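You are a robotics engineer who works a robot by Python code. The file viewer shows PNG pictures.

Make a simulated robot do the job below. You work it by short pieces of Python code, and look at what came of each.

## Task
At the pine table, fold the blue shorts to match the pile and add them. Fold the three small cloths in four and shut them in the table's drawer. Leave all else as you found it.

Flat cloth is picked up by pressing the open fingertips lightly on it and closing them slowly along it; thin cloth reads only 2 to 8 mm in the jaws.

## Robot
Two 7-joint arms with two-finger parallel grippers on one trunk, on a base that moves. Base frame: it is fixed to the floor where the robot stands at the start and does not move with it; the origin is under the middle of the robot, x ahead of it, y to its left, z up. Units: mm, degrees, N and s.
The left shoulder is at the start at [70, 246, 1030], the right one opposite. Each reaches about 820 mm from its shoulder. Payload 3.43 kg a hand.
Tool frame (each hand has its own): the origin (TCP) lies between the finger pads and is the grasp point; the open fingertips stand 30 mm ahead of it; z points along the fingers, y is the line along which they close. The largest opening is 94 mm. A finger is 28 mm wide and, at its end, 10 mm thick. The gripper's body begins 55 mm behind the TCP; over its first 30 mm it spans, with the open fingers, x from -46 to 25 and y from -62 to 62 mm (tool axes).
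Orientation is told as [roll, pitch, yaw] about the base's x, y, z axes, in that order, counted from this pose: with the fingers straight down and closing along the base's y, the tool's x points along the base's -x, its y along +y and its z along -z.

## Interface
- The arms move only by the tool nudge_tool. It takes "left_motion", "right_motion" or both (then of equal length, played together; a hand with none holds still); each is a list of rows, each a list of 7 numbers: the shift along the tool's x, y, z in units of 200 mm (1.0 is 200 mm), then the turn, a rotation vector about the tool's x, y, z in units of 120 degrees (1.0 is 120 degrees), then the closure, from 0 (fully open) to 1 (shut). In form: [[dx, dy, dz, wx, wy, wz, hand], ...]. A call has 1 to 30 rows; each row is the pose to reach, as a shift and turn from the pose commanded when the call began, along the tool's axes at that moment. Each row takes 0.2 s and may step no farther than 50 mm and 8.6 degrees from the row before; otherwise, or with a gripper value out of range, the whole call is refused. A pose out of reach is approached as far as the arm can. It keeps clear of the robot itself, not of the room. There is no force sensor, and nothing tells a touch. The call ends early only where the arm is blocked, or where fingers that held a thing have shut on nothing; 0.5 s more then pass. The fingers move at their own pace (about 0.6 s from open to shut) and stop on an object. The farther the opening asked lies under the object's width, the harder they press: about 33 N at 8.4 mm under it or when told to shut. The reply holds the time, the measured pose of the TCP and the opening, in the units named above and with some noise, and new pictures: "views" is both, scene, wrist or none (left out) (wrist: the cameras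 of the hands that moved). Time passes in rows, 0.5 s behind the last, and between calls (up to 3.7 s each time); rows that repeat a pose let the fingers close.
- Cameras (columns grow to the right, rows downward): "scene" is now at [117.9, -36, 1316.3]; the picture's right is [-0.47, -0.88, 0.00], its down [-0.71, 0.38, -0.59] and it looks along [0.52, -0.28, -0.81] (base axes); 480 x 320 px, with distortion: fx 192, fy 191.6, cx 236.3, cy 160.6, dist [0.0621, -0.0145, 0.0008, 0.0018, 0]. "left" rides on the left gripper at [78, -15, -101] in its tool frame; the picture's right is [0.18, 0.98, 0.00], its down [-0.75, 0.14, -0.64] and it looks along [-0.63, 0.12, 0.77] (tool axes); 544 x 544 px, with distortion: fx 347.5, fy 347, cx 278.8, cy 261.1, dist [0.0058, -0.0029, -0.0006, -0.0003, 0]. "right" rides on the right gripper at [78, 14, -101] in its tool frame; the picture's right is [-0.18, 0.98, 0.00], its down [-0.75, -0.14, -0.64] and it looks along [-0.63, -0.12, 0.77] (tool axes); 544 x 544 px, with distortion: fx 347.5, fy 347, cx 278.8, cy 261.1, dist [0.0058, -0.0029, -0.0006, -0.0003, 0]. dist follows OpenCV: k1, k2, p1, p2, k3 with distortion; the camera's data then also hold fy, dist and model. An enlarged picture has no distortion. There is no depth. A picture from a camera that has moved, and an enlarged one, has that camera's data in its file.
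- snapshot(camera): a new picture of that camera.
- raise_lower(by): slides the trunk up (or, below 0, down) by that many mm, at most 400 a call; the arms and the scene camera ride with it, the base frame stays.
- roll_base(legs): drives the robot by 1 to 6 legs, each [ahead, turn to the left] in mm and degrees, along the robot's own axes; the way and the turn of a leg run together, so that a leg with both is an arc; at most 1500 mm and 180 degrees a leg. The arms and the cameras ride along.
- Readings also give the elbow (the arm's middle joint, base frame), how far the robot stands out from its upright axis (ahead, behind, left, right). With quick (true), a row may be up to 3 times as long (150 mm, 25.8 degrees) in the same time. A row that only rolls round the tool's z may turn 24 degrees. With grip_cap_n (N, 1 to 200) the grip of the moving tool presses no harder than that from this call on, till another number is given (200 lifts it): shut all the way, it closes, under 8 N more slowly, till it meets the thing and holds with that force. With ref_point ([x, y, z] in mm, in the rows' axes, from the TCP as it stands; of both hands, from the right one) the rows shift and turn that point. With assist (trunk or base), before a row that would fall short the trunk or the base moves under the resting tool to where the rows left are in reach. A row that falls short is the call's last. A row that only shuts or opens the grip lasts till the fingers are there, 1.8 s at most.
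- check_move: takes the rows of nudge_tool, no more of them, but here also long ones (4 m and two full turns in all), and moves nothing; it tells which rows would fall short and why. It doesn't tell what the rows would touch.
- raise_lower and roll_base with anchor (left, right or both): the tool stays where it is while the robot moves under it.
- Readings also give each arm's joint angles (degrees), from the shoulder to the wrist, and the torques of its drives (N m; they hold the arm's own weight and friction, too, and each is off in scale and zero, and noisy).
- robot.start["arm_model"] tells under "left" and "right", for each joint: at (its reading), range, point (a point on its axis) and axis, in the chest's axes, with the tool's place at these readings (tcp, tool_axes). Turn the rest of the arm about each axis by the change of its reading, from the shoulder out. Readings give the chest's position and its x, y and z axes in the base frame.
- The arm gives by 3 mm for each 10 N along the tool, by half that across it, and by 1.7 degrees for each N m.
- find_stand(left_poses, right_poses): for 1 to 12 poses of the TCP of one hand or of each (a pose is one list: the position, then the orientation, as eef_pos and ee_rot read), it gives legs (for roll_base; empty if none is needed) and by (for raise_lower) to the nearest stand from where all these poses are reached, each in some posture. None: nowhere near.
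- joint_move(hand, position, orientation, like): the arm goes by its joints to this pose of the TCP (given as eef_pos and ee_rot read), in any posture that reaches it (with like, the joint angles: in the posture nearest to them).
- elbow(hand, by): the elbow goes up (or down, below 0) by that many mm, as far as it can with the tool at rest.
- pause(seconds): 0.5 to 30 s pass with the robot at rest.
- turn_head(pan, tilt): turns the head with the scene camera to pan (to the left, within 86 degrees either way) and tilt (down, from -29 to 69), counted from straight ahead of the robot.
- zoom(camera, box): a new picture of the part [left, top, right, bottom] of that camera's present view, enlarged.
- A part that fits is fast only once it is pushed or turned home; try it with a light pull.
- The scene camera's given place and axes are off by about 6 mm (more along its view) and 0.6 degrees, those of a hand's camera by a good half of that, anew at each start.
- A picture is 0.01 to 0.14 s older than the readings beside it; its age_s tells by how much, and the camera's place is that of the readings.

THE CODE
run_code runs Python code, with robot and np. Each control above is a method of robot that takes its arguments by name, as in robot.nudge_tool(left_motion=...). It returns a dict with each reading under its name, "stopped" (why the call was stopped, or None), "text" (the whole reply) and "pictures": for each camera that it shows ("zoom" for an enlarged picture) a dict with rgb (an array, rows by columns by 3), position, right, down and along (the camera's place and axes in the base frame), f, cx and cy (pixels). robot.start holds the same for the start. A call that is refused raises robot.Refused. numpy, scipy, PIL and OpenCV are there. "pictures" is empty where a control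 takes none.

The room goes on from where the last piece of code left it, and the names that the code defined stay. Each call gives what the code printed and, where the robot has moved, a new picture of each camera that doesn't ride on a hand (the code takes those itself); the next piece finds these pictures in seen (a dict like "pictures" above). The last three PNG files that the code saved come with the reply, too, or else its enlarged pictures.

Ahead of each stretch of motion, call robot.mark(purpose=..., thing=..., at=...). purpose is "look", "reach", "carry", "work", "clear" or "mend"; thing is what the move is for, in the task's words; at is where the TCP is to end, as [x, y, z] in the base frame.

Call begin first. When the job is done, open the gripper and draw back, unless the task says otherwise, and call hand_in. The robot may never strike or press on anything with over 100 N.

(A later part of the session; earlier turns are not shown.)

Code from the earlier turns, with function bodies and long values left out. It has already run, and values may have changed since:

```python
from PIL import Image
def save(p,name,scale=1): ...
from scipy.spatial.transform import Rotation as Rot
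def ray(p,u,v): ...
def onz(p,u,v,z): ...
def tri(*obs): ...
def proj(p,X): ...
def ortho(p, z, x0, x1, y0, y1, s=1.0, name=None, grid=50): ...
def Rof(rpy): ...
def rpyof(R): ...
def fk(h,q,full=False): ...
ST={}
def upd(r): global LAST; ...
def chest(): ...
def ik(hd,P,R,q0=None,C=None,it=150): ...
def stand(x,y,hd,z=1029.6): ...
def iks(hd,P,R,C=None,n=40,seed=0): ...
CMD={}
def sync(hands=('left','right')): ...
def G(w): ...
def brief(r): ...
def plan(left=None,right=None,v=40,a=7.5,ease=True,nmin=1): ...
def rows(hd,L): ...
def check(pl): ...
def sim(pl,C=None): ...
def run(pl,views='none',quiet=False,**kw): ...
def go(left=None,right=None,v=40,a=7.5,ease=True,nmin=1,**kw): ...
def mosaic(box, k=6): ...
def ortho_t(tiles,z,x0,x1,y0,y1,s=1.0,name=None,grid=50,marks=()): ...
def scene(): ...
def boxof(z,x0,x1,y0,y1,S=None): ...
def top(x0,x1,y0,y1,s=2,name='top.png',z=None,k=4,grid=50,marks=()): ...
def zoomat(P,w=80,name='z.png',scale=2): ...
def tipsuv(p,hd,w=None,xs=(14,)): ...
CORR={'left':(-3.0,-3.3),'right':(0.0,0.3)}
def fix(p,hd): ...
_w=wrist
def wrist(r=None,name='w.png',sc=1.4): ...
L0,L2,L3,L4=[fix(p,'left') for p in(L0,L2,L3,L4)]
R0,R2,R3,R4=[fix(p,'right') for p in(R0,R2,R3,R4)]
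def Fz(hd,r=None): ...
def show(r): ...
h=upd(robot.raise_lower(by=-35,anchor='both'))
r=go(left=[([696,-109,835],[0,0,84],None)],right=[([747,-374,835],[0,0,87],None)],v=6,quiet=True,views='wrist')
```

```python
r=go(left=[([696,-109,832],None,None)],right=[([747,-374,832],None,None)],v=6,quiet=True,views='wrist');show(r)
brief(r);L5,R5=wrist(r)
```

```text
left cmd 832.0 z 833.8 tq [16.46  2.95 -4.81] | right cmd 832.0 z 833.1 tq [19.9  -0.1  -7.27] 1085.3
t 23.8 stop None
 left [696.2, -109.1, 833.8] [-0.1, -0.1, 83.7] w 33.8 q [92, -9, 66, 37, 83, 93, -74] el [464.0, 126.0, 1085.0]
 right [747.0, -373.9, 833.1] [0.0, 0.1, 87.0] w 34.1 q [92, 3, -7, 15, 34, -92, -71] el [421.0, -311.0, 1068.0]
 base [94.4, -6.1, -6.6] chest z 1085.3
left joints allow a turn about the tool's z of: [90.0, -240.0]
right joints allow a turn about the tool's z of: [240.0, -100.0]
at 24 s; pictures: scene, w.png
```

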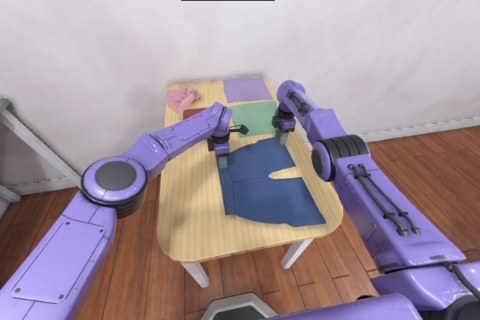

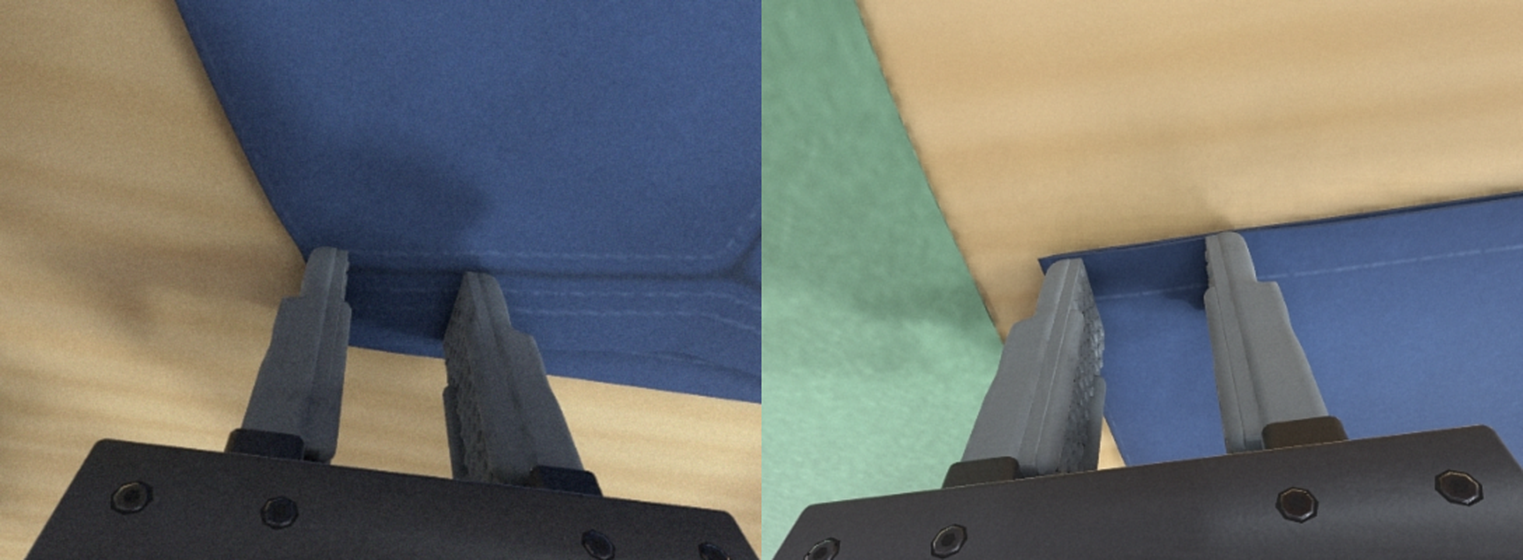

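```python
ZT=802
def pinch(dirs,z=None,n=6,keep=1.0,hold=2,views='wrist',**kw):
    # dirs: hand -> unit xy vector pointing into the cloth (toward the finger that stays put)
    pl={}
    for hd,d in dirs.items():
        P,R,g=CMD[hd];w=94*(1-g);d=np.array([d[0],d[1],0.]);d=d/max(1e-9,np.linalg.norm(d));L=[]
        zz=P[2] if z is None else (z[hd] if isinstance(z,dict) else z)
        for i in range(1,n+1):
            f=i/n;Q=P+d*keep*(w-4)/2*f;Q[2]=zz;L.append((Q,R,g+(1-g)*f))
        pl[hd]=L+[L[-1]]*hold
    return run(pl,views=views,**kw)
robot.mark(purpose='work',thing='the blue shorts',at=[681,-107,832])
r=pinch({'left':(-0.994,0.105),'right':(-0.998,0.052)},z={'left':832,'right':831.5});L6,R6=wrist(r)
```

```text
t 25.6 stop None
 left [681.7, -107.5, 834.1] [0.0, -0.1, 83.7] w 8.1 q [94, -5, 67, 46, 83, 91, -68] el [470.0, 143.0, 1094.0]
 right [732.0, -372.8, 833.4] [-0.1, 0.1, 87.0] w 2.3 q [104, 1, -9, 37, 32, -80, -78] el [420.0, -302.0, 1125.0]
 base [94.4, -6.1, -6.6] chest z 1085.3
left joints allow a turn about the tool's z of: [100.0, -240.0]
right joints allow a turn about the tool's z of: [250.0, -100.0]
at 26 s; pictures: scene, w.png
```

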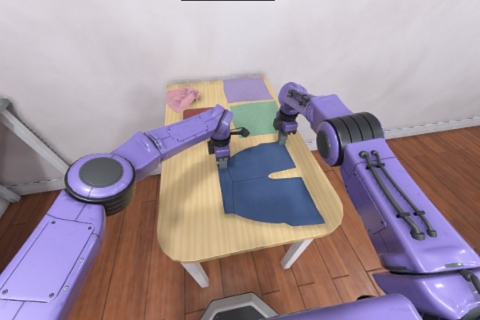

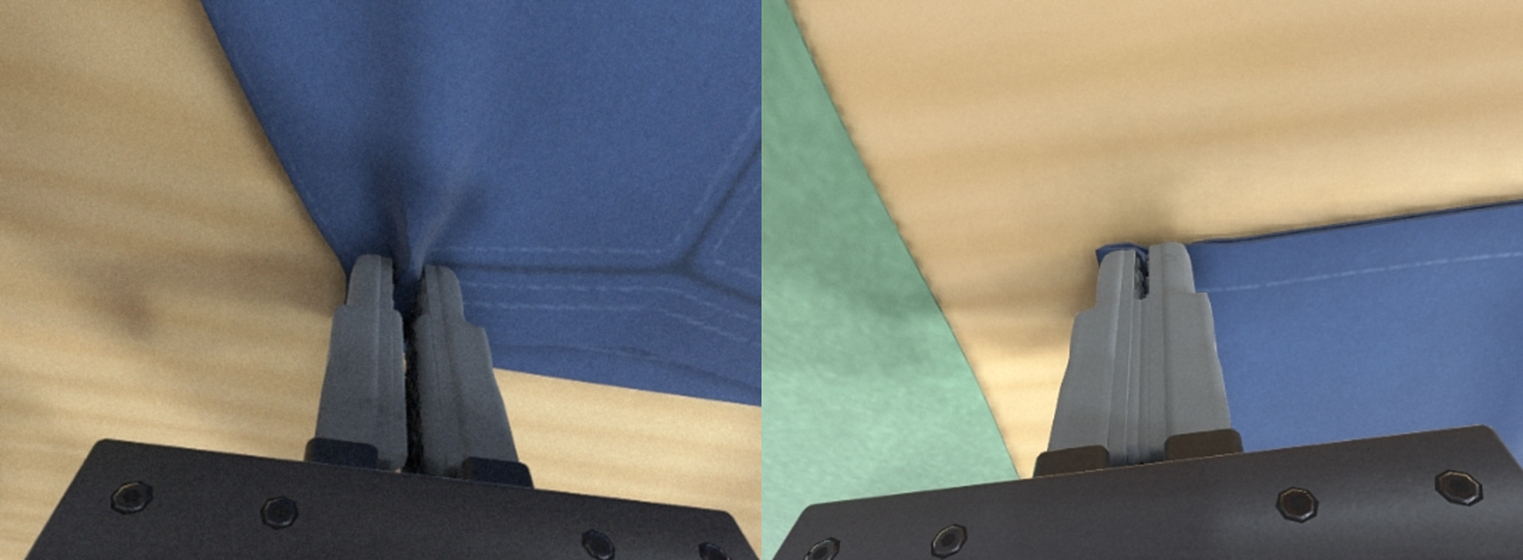

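```python
print('C',onz(R3,(1253-816)/1.5,172/1.5,807))
def tilt(R,d,deg):
    # fingers lean so that they point toward the xy direction d by deg
    d=np.array([d[0],d[1],0.]);d/=np.linalg.norm(d);ax=np.cross([0,0,-1.],d)
    return Rot.from_rotvec(ax*np.radians(deg)).as_matrix()@R
def tip(P,R,g=None): return (np.array(P,float)-30*R[:,2],R,g)
def tipnow(hd): return np.array(ST[hd+'_eef_pos'])+30*Rof(ST[hd+'_ee_rot'])[:,2]
u=np.array([0.9946,-0.104,0]);Z=np.array([0,0,1.])
cL=np.array([601,-99,804.]);cR=np.array([574.3,-356.3,804.])
RL=Rof([0,0,84]);RR=Rof([0,0,87])
pl=plan(left=[tip(cL+72*u+25*Z,RL),tip(cL+45*u+58*Z,tilt(RL,u,10))],right=[tip(cR+138*u+50*Z,RR),tip(cR+55*u+128*Z,tilt(Rof([0,0,85]),u,10))],v=35)
sim(pl);c=check(pl)
robot.mark(purpose='work',thing='the blue shorts',at=[520,-90,845])
r=run(pl,views='wrist');L7,R7=wrist(r)
z=zoomat([600,-230,830],160,'z1.png',2.5)
```

```text
C [ 370.5991329  -354.27756578  807.        ]
left end q [105.   6.  68.  75.  77.  85. -47.] worst 0.3 elbow [ 471.  147. 1099.] [ 475.  199. 1153.]
right end q [148.  -4. -10.  94.  28. -53. -92.] worst 0.1 elbow [ 314. -300. 1143.] [ 416. -266. 1314.]
6 rows: every row is in reach
t 27.5 stop None
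 left [640.9, -103.0, 891.4] [-9.9, -0.1, 83.7] w 7.8 q [105, 6, 68, 76, 76, 85, -47] el [475.0, 200.0, 1153.0]
 right [624.3, -361.3, 961.6] [-9.9, 0.2, 85.1] w 2.3 q [148, -4, -10, 94, 28, -53, -92] el [314.0, -266.0, 1315.0]
 base [94.4, -6.1, -6.6] chest z 1086.1
left joints allow a turn about the tool's z of: [120.0, -280.0]
right joints allow a turn about the tool's z of: [90.0, -140.0]
at 28 s; pictures: scene, w.png, z1.png
```

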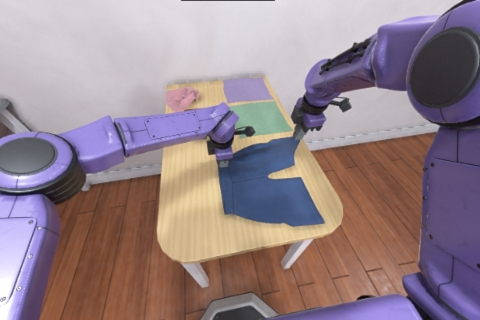

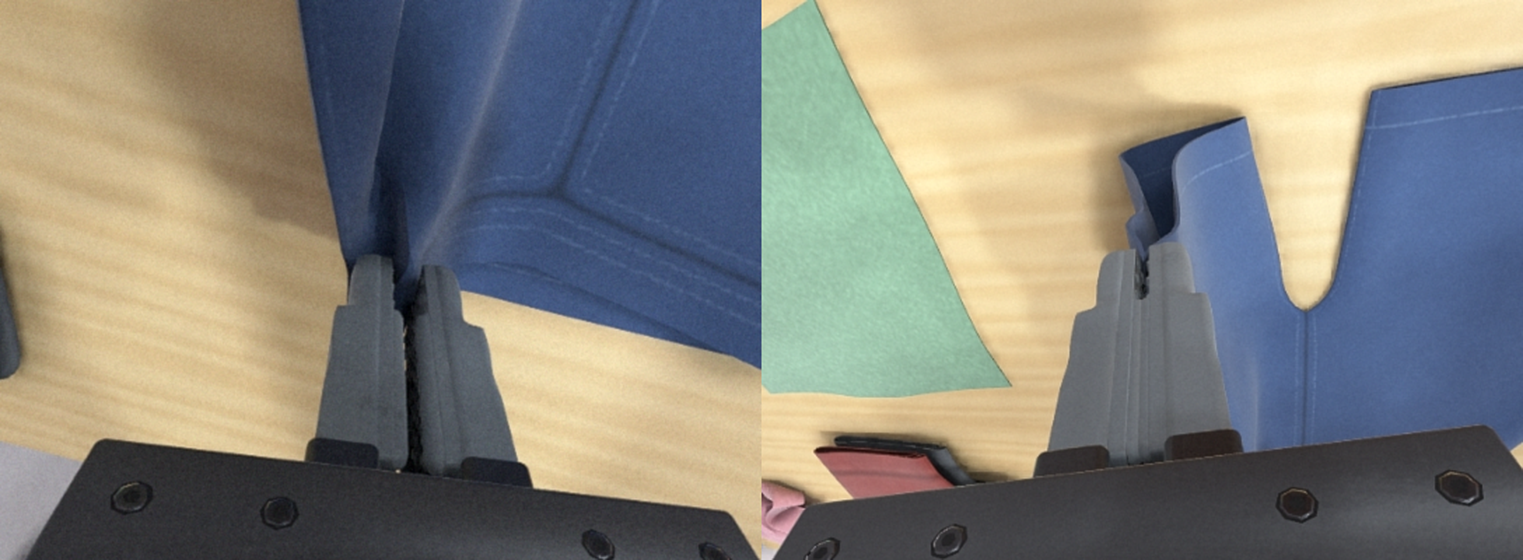

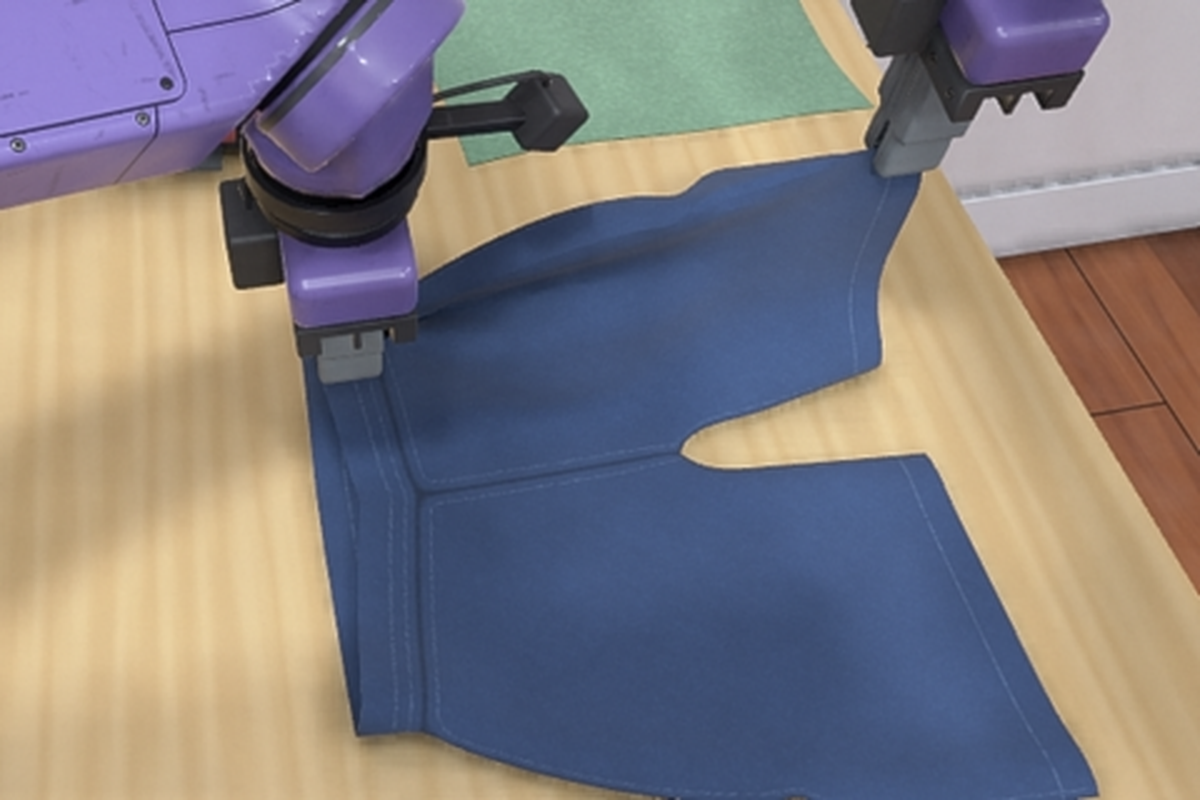

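```python
h=upd(robot.roll_base(legs=[[-80,0]]));brief(h);sync()
RL=Rof([0,0,84]);RR=Rof([0,0,82])
pl=plan(left=[tip(cL-62*u+42*Z,tilt(RL,u,25)),tip(cL-78*u+20*Z,tilt(RL,u,40))],right=[tip(cR-108*u+85*Z,tilt(RR,u,25)),tip(cR-152*u+22*Z,tilt(RR,u,40))],v=35)
sim(pl);c=check(pl)
z=zoomat([540,-230,830],160,'z1.png',2.5);w=wrist()
```

```text
t 29.3 stop None
 left [558.4, -93.4, 893.0] [-10.0, -0.1, 83.7] w 7.8 q [105, 6, 68, 76, 76, 85, -47] el [394.0, 209.0, 1153.0]
 right [541.9, -351.5, 963.2] [-10.1, 0.2, 85.1] w 2.3 q [148, -4, -10, 94, 28, -53, -92] el [234.0, -256.0, 1315.0]
 base [11.5, 3.4, -6.8] chest z 1086.2
left end q [111.   5.  57. 105.  38.  77.   2.] worst 0.0 elbow [ 386.  206. 1156.] [ 392.  224. 1174.]
right end q [ 154.   27.   -8.  143.   -4.   36. -131.] worst 0.0 elbow [ 163. -399. 1304.] [ 219. -255. 1350.]
7 rows: every row is in reach
at 31 s; pictures: scene, z1.png, w.png
```

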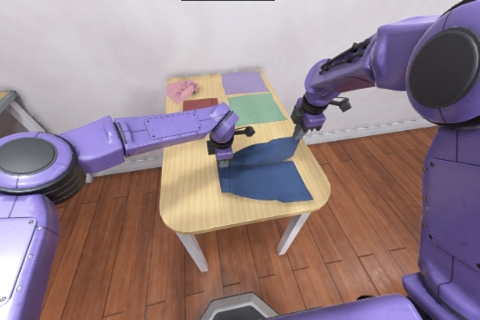

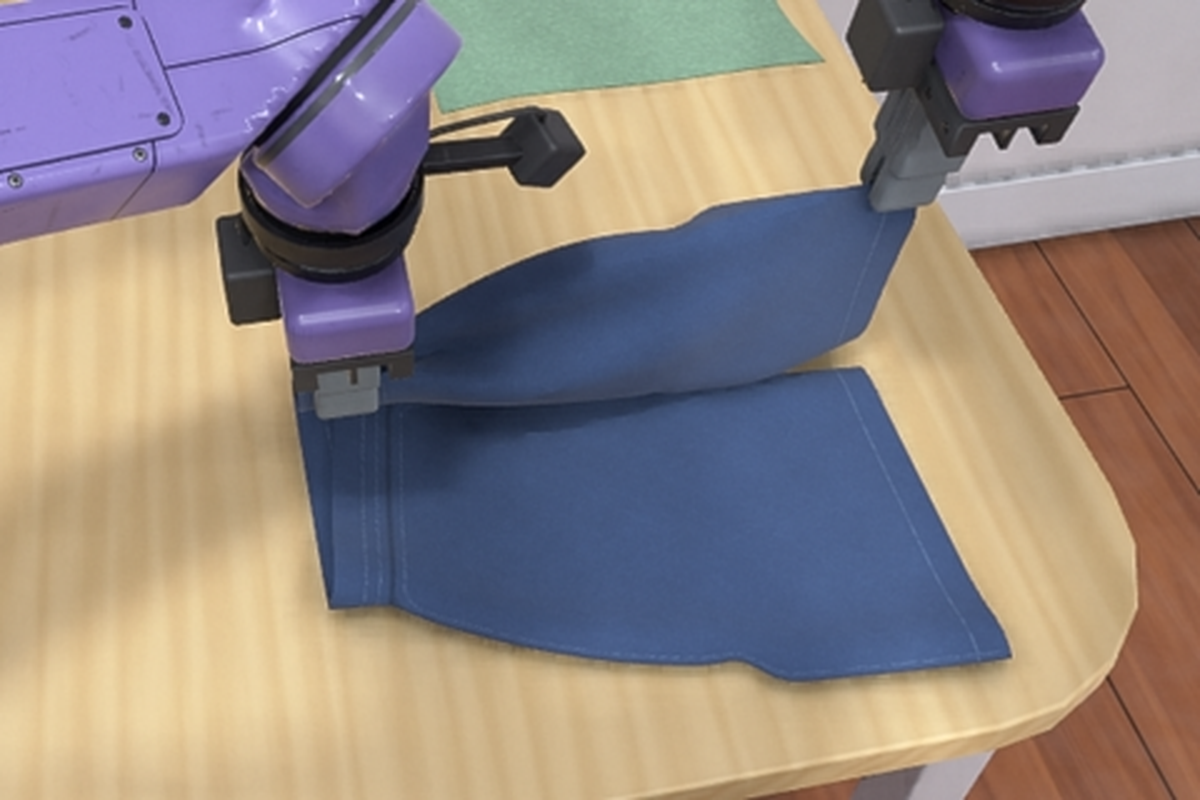

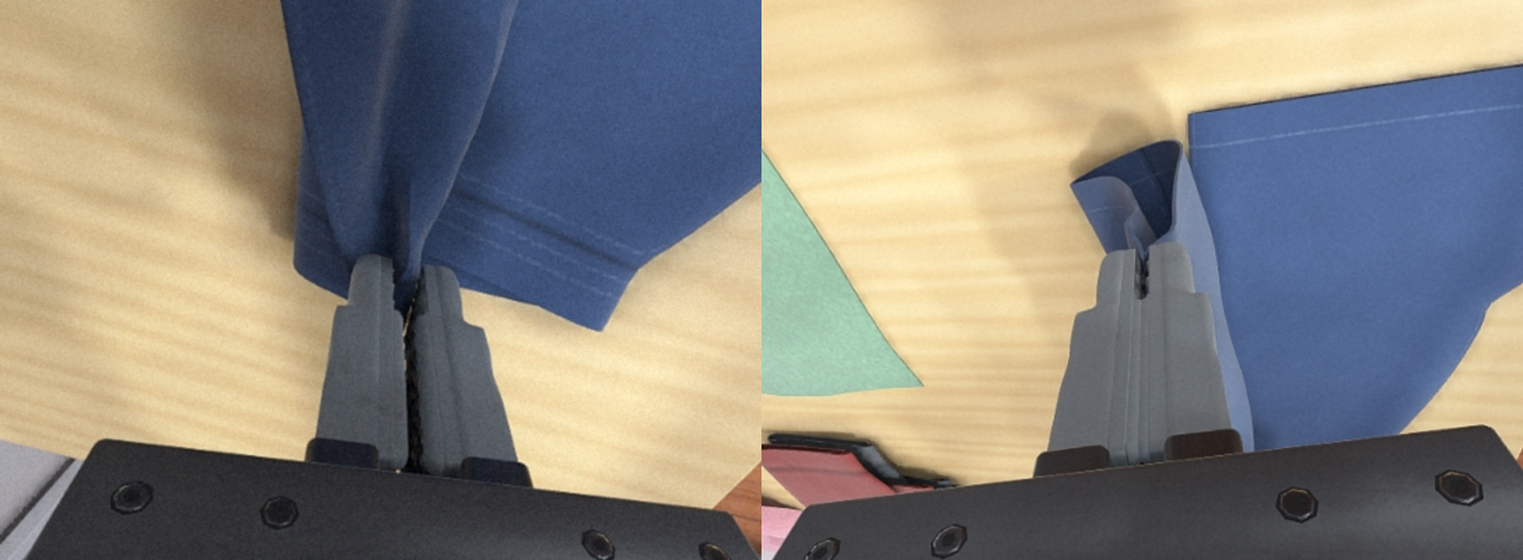

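```python
pl=plan(left=[tip(cL-64*u+42*Z,tilt(RL,u,25)),tip(cL-80*u+20*Z,tilt(RL,u,38))],right=[tip(cR-108*u+85*Z,tilt(RR,u,16)),tip(cR-152*u+22*Z,tilt(RR,u,20))],v=35)
sim(pl);c=check(pl)
r=run(pl,views='wrist');L8,R8=wrist(r)
z=zoomat([480,-230,820],160,'z1.png',2.5)
```

```text
left end q [110.   5.  58. 105.  41.  76.   0.] worst 0.1 elbow [ 387.  210. 1157.] [ 392.  225. 1173.]
right end q [ 154.    7.   -7.  132.   20.   -3. -117.] worst 0.2 elbow [ 187. -305. 1324.] [ 220. -254. 1344.]
6 rows: every row is in reach
t 32.8 stop None
 left [504.9, -89.3, 846.6] [-38.0, 0.2, 83.8] w 6.0 q [110, 6, 58, 105, 40, 76, 0] el [390.0, 211.0, 1171.0]
 right [414.5, -339.5, 853.1] [-19.7, -0.6, 81.9] w 2.3 q [154, 7, -7, 132, 17, -3, -114] el [201.0, -304.0, 1331.0]
 base [11.5, 3.4, -6.8] chest z 1086.1
left joints allow a turn about the tool's z of: [180.0, -260.0]
right joints allow a turn about the tool's z of: [340.0, -150.0]
at 33 s; pictures: scene, w.png, z1.png
```

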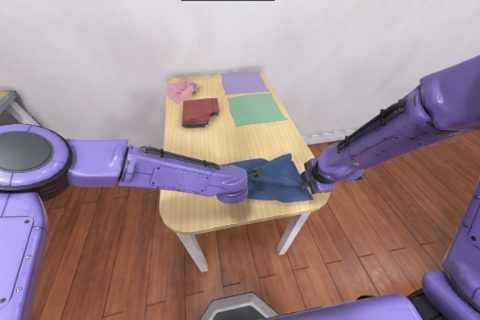

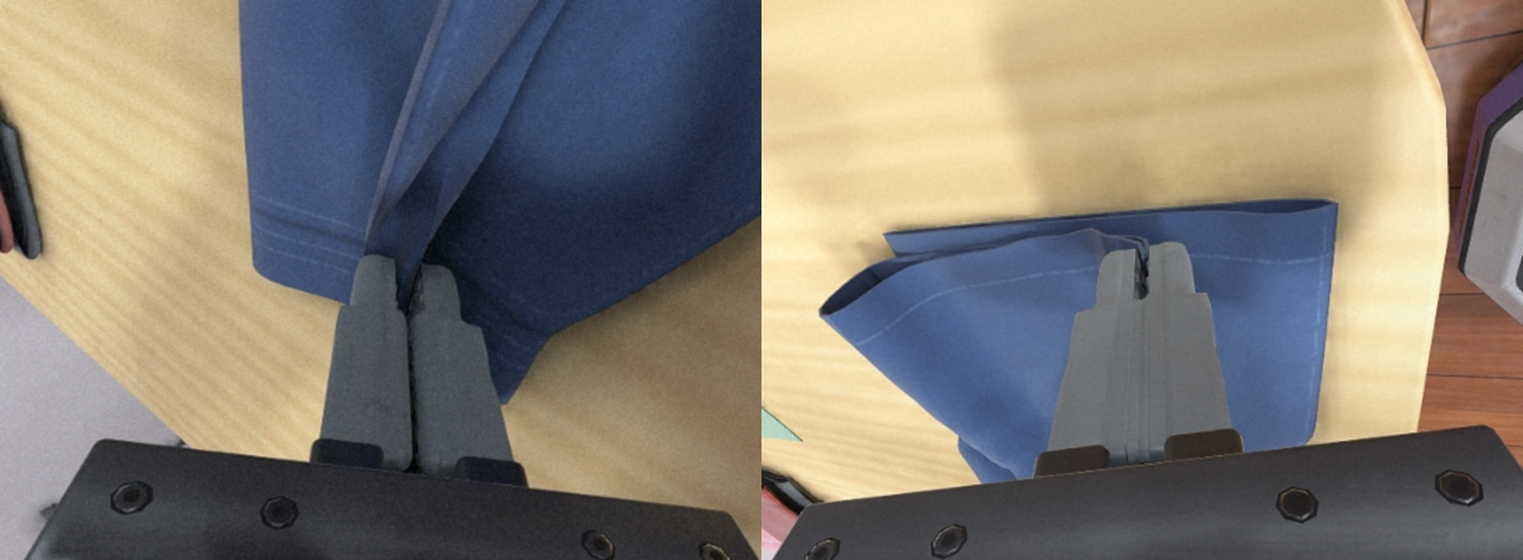

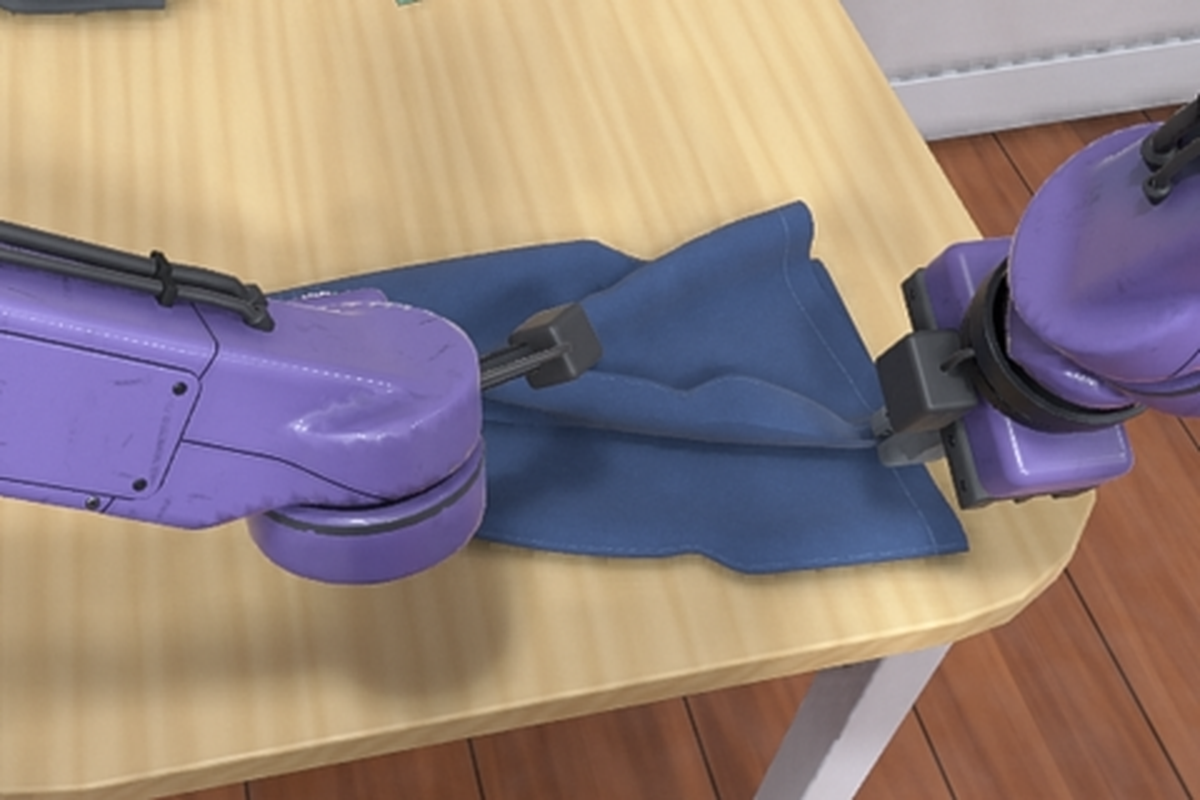

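```python
a=ortho_t([L8],810,380,660,-260,-20,2.5,grid=20,marks=[tipnow('left')]);b=ortho_t([R8],810,340,620,-440,-200,2.5,grid=20,marks=[tipnow('right')])
Image.fromarray(np.hstack([a,b])).save('o2.png')
t=top(320,660,-440,-20,2.5,'o1.png',z=810,grid=20)
```

```text
at 33 s; pictures: o2.png, o1.png
```

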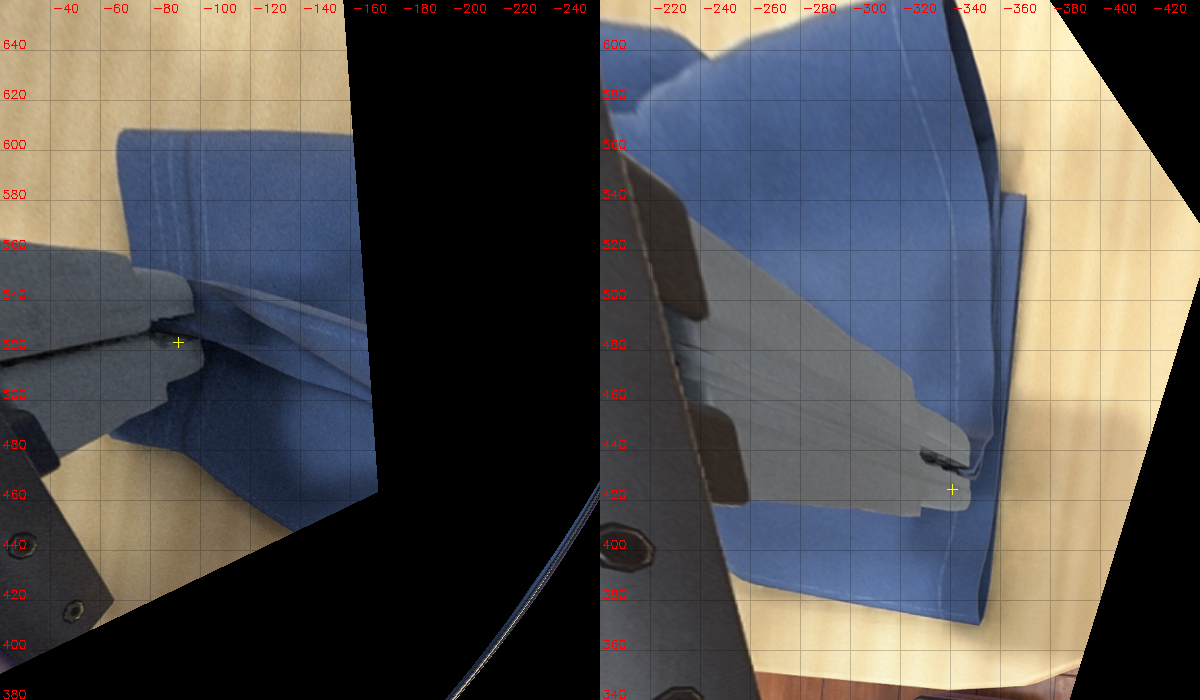

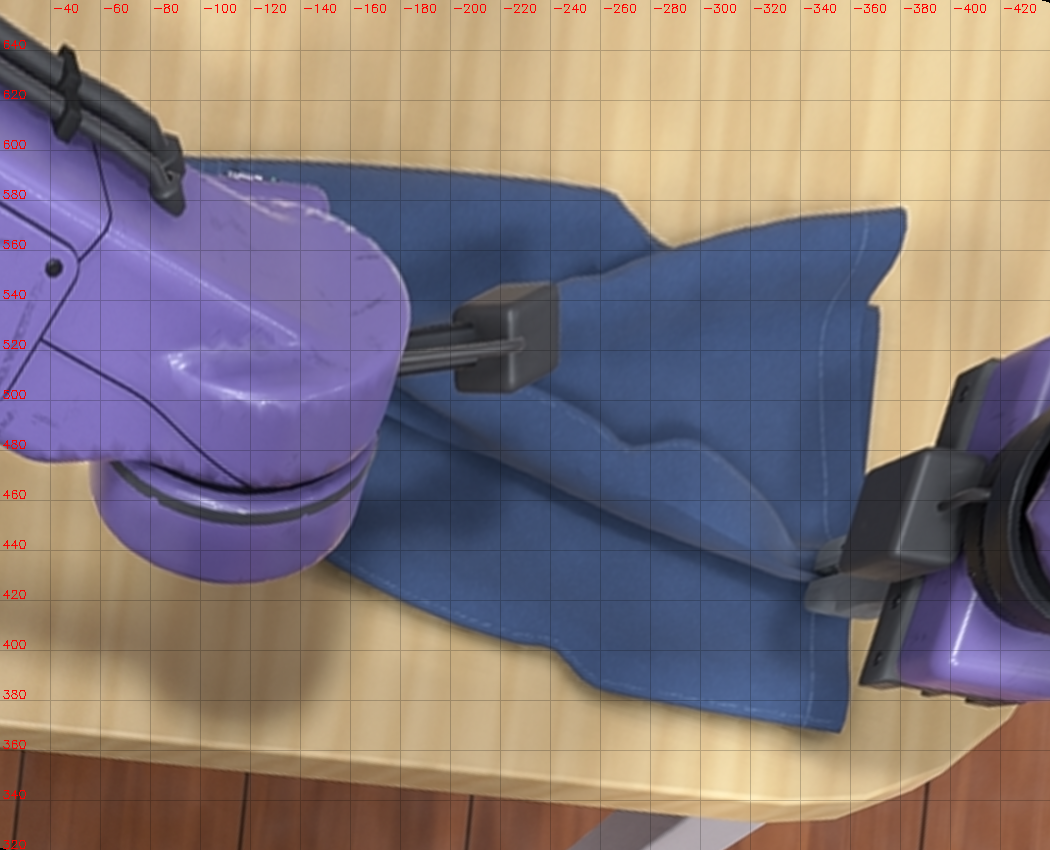

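```python
wv=np.array([-0.104,-0.9946,0])
pl=plan(left=[tip(cL-86*u+16*Z,tilt(RL,u,38))],right=[tip(cR-170*u+3*wv+14*Z,tilt(RR,u,20))],v=12)
r=run(pl,quiet=True)
pl=plan(left=[tip(cL-90*u+17*Z,tilt(RL,u,34),G(22))],right=[tip(cR-175*u+3*wv+14*Z,tilt(RR,u,17),G(22))],v=12,nmin=2)
r=run(pl,views='wrist');L9,R9=wrist(r)
z=zoomat([480,-230,820],160,'z1.png',2.5)
```

```text
t 35.0 stop None
 left [496.4, -88.9, 844.7] [-34.0, -0.1, 83.8] w 22.1 q [110, 6, 59, 104, 44, 76, -3] el [391.0, 214.0, 1169.0]
 right [392.4, -340.9, 845.3] [-17.1, -0.6, 81.8] w 22.4 q [154, 7, -8, 134, 16, -3, -114] el [199.0, -306.0, 1332.0]
 base [11.5, 3.4, -6.8] chest z 1086.1
left joints allow a turn about the tool's z of: [180.0, -260.0]
right joints allow a turn about the tool's z of: [340.0, -150.0]
at 35 s; pictures: scene, w.png, z1.png
```

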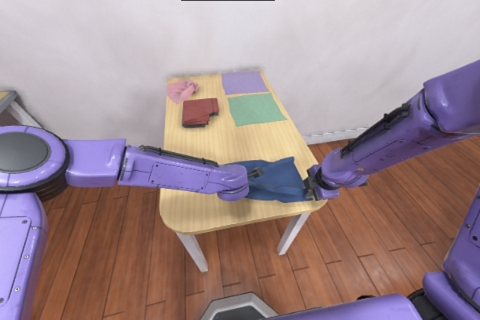

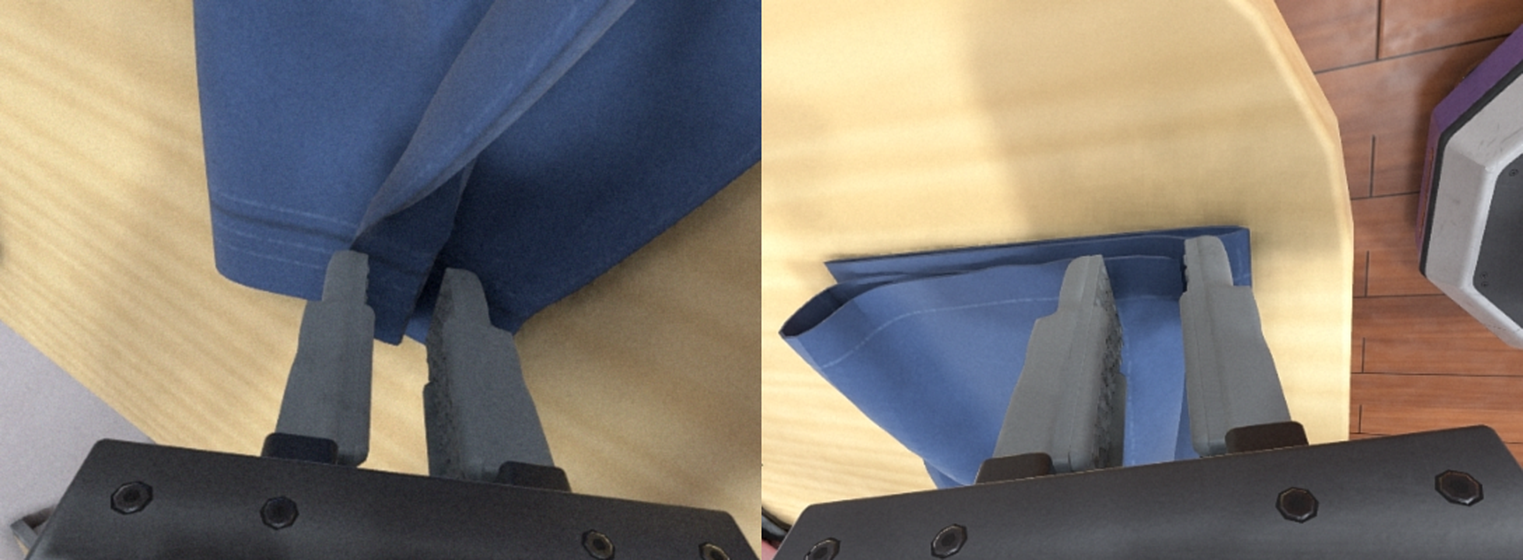

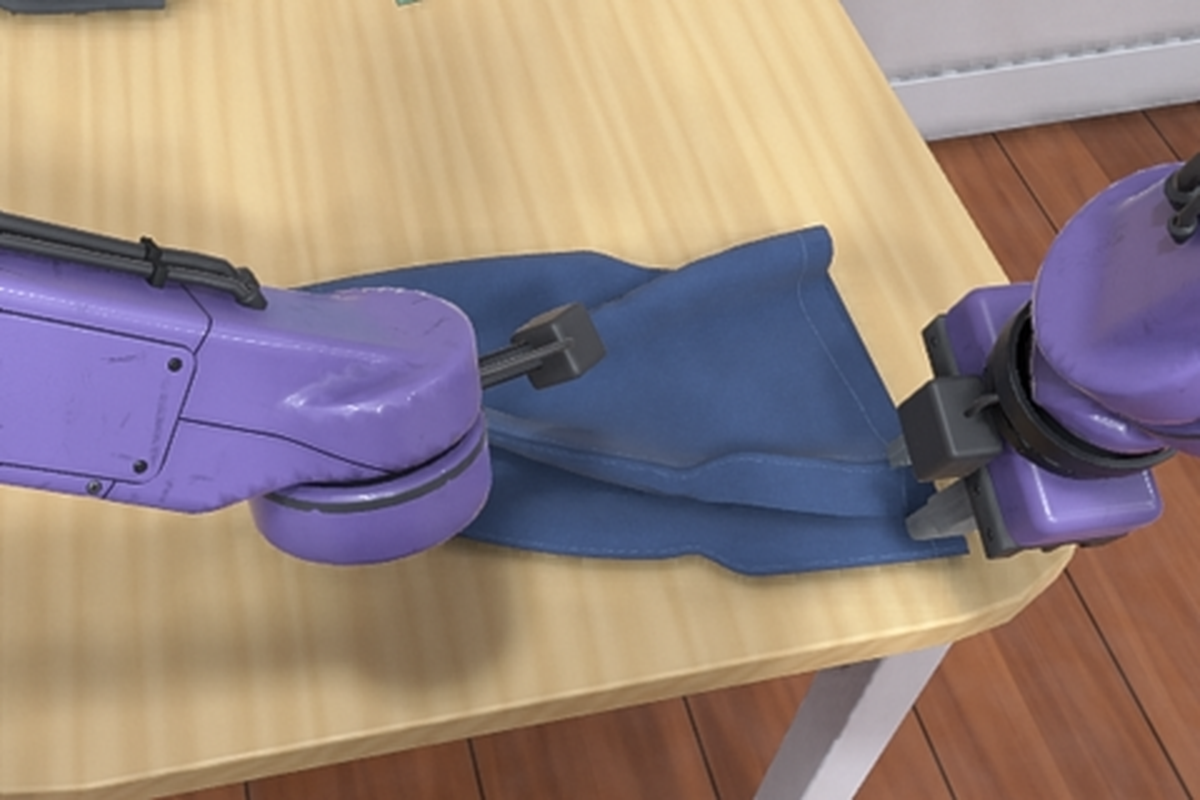

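```python
def wz(box=(170,110,410,350),name='w.png'):
    P=[fix(robot.zoom(camera=hd,box=list(box))['pictures']['zoom'],hd) for hd in('left','right')]
    im=np.hstack([p['rgb'] for p in P]).astype(float)
    im=(255*(im/255)**0.75).astype(np.uint8)
    Image.fromarray(im).resize((1632,816),Image.LANCZOS).save(name);return P
P=wz()
z=zoomat([420,-300,815],80,'z1.png',2.5)
```

```text
at 35 s; pictures: w.png, z1.png
```

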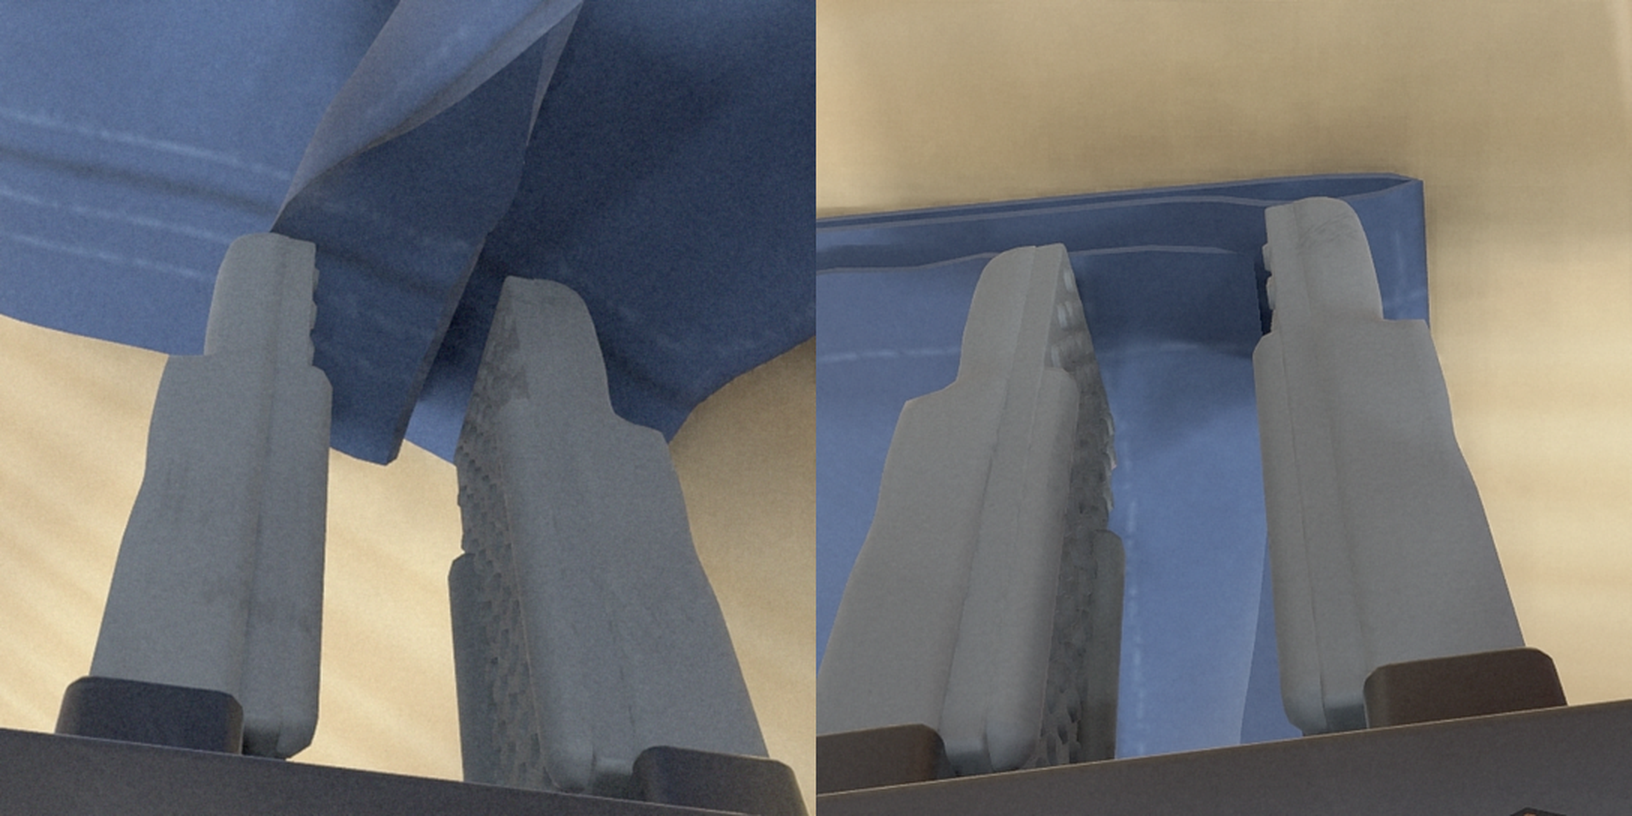

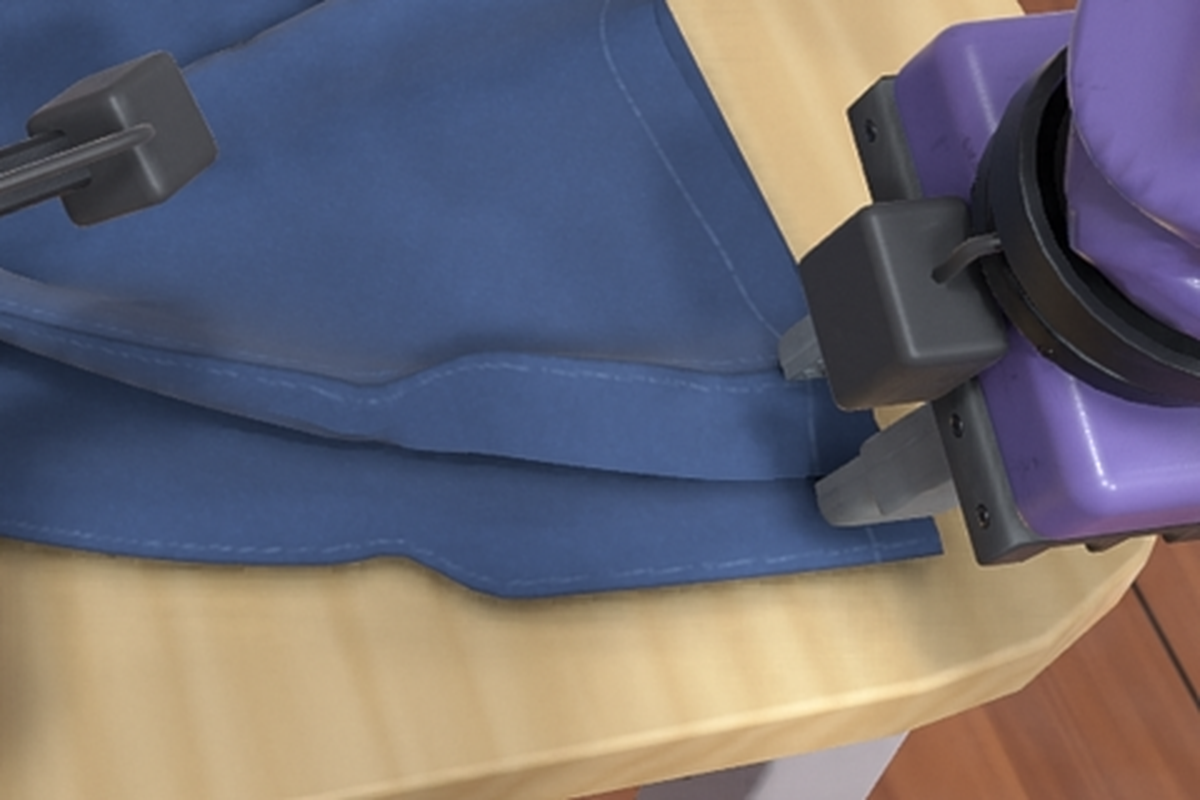

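```python
robot.mark(purpose='clear',thing='the blue shorts',at=[445,-83,880])
pl=plan(left=[tip(cL-88*u+18*Z,tilt(RL,u,28),G(38)),tip(cL-112*u+13*Z,tilt(RL,u,12)),tip(cL-140*u+16*Z,tilt(RL,u,8)),tip(cL-155*u+45*Z,tilt(RL,u,5))],
        right=[tip(cR-173*u+3*wv+14*Z,tilt(RR,u,12),G(38)),tip(cR-196*u+3*wv+12*Z,tilt(RR,u,5)),tip(cR-224*u+3*wv+14*Z,tilt(RR,u,2)),tip(cR-238*u+3*wv+45*Z,tilt(RR,u,0))],v=18,a=6)
sim(pl);c=check(pl)
r=run(pl,views='wrist');L9,R9=wrist(r)
z=zoomat([480,-230,820],160,'z1.png',2.5)
```

```text
left end q [108.  12.  70.  99.  76.  84. -30.] worst 0.2 elbow [ 391.  218. 1152.] [ 396.  238. 1168.]
right end q [ 161.   -3.  -11.  135.   22.  -32. -103.] worst 0.2 elbow [ 175. -298. 1329.] [ 212. -253. 1351.]
9 rows: every row is in reach
t 37.4 stop None
 left [445.5, -82.9, 878.1] [-4.9, 0.2, 83.9] w 38.2 q [108, 12, 70, 99, 76, 84, -30] el [393.0, 239.0, 1165.0]
 right [338.5, -335.1, 878.1] [0.0, 0.0, 82.0] w 38.2 q [161, -4, -11, 135, 23, -32, -104] el [176.0, -251.0, 1350.0]
 base [11.5, 3.4, -6.8] chest z 1086.0
left joints allow a turn about the tool's z of: [140.0, -260.0]
right joints allow a turn about the tool's z of: [70.0, -160.0]
at 37 s; pictures: scene, w.png, z1.png
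```

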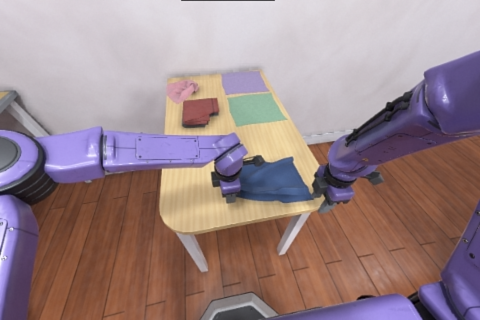

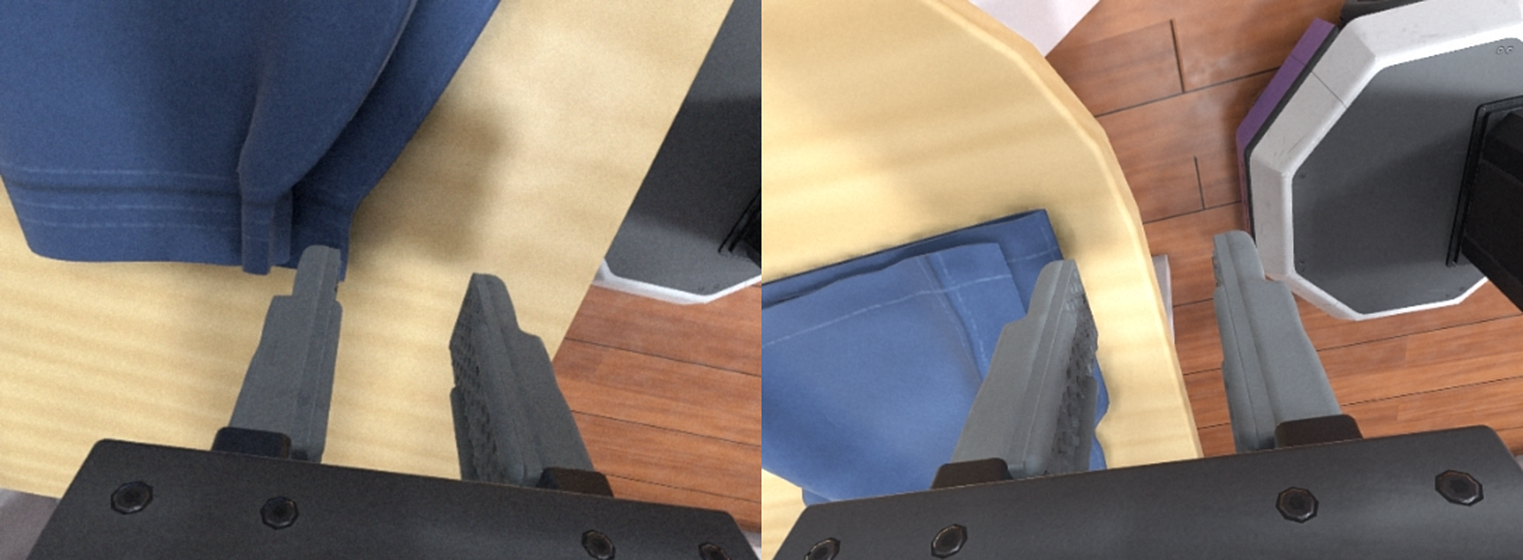

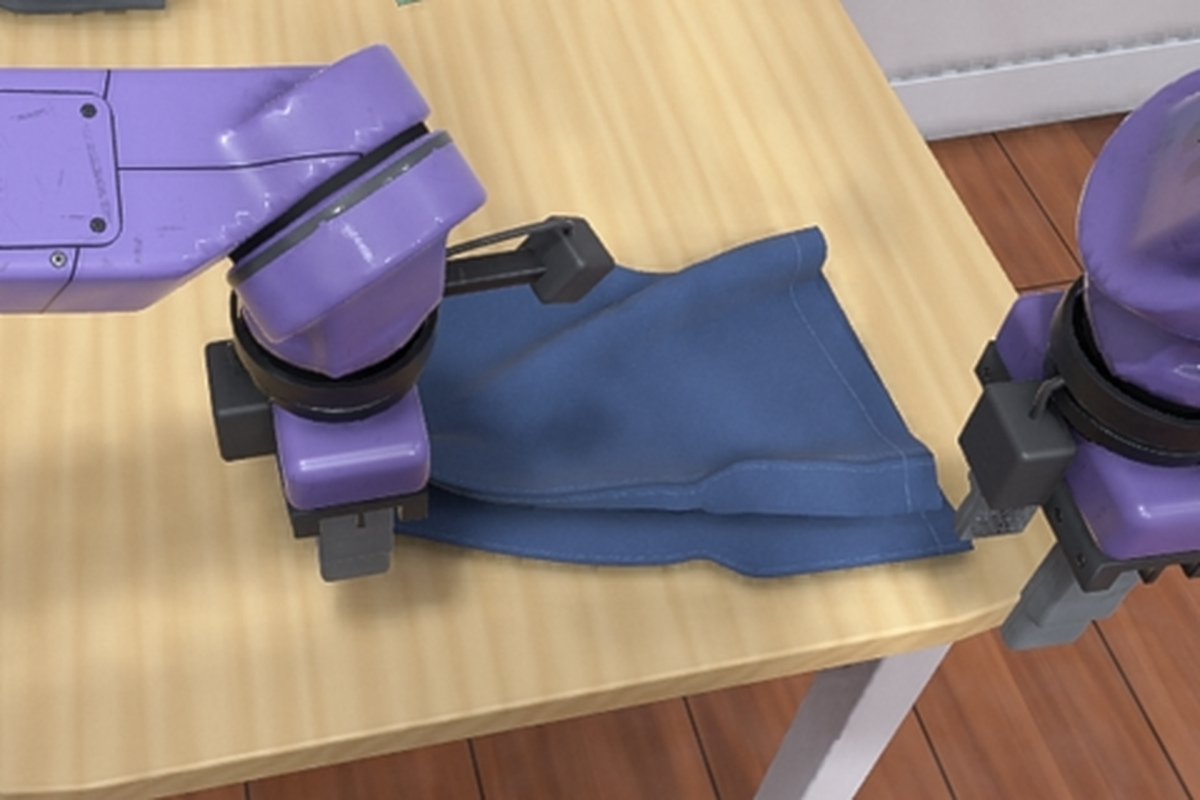

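```python
def wz2(bl,br,name='w.png',gam=0.7):
    P=[fix(robot.zoom(camera=hd,box=list(b))['pictures']['zoom'],hd) for hd,b in(('left',bl),('right',br))]
    im=np.hstack([p['rgb'] for p in P]).astype(float)
    im=(255*(im/255)**gam).astype(np.uint8)
    Image.fromarray(im).resize((1632,816),Image.LANCZOS).save(name);return P
P=wz2((130,70,290,230),(70,120,230,280))
def bright(p,name,sc=2.5,gam=0.65):
    im=(255*(p['rgb']/255.)**gam).astype(np.uint8);Image.fromarray(im).resize((int(im.shape[1]*sc),int(im.shape[0]*sc)),Image.LANCZOS).save(name)
z=zoomat([420,-270,815],80,None);bright(z,'z1.png')
```

```text
at 37 s; pictures: w.png, z1.png
```

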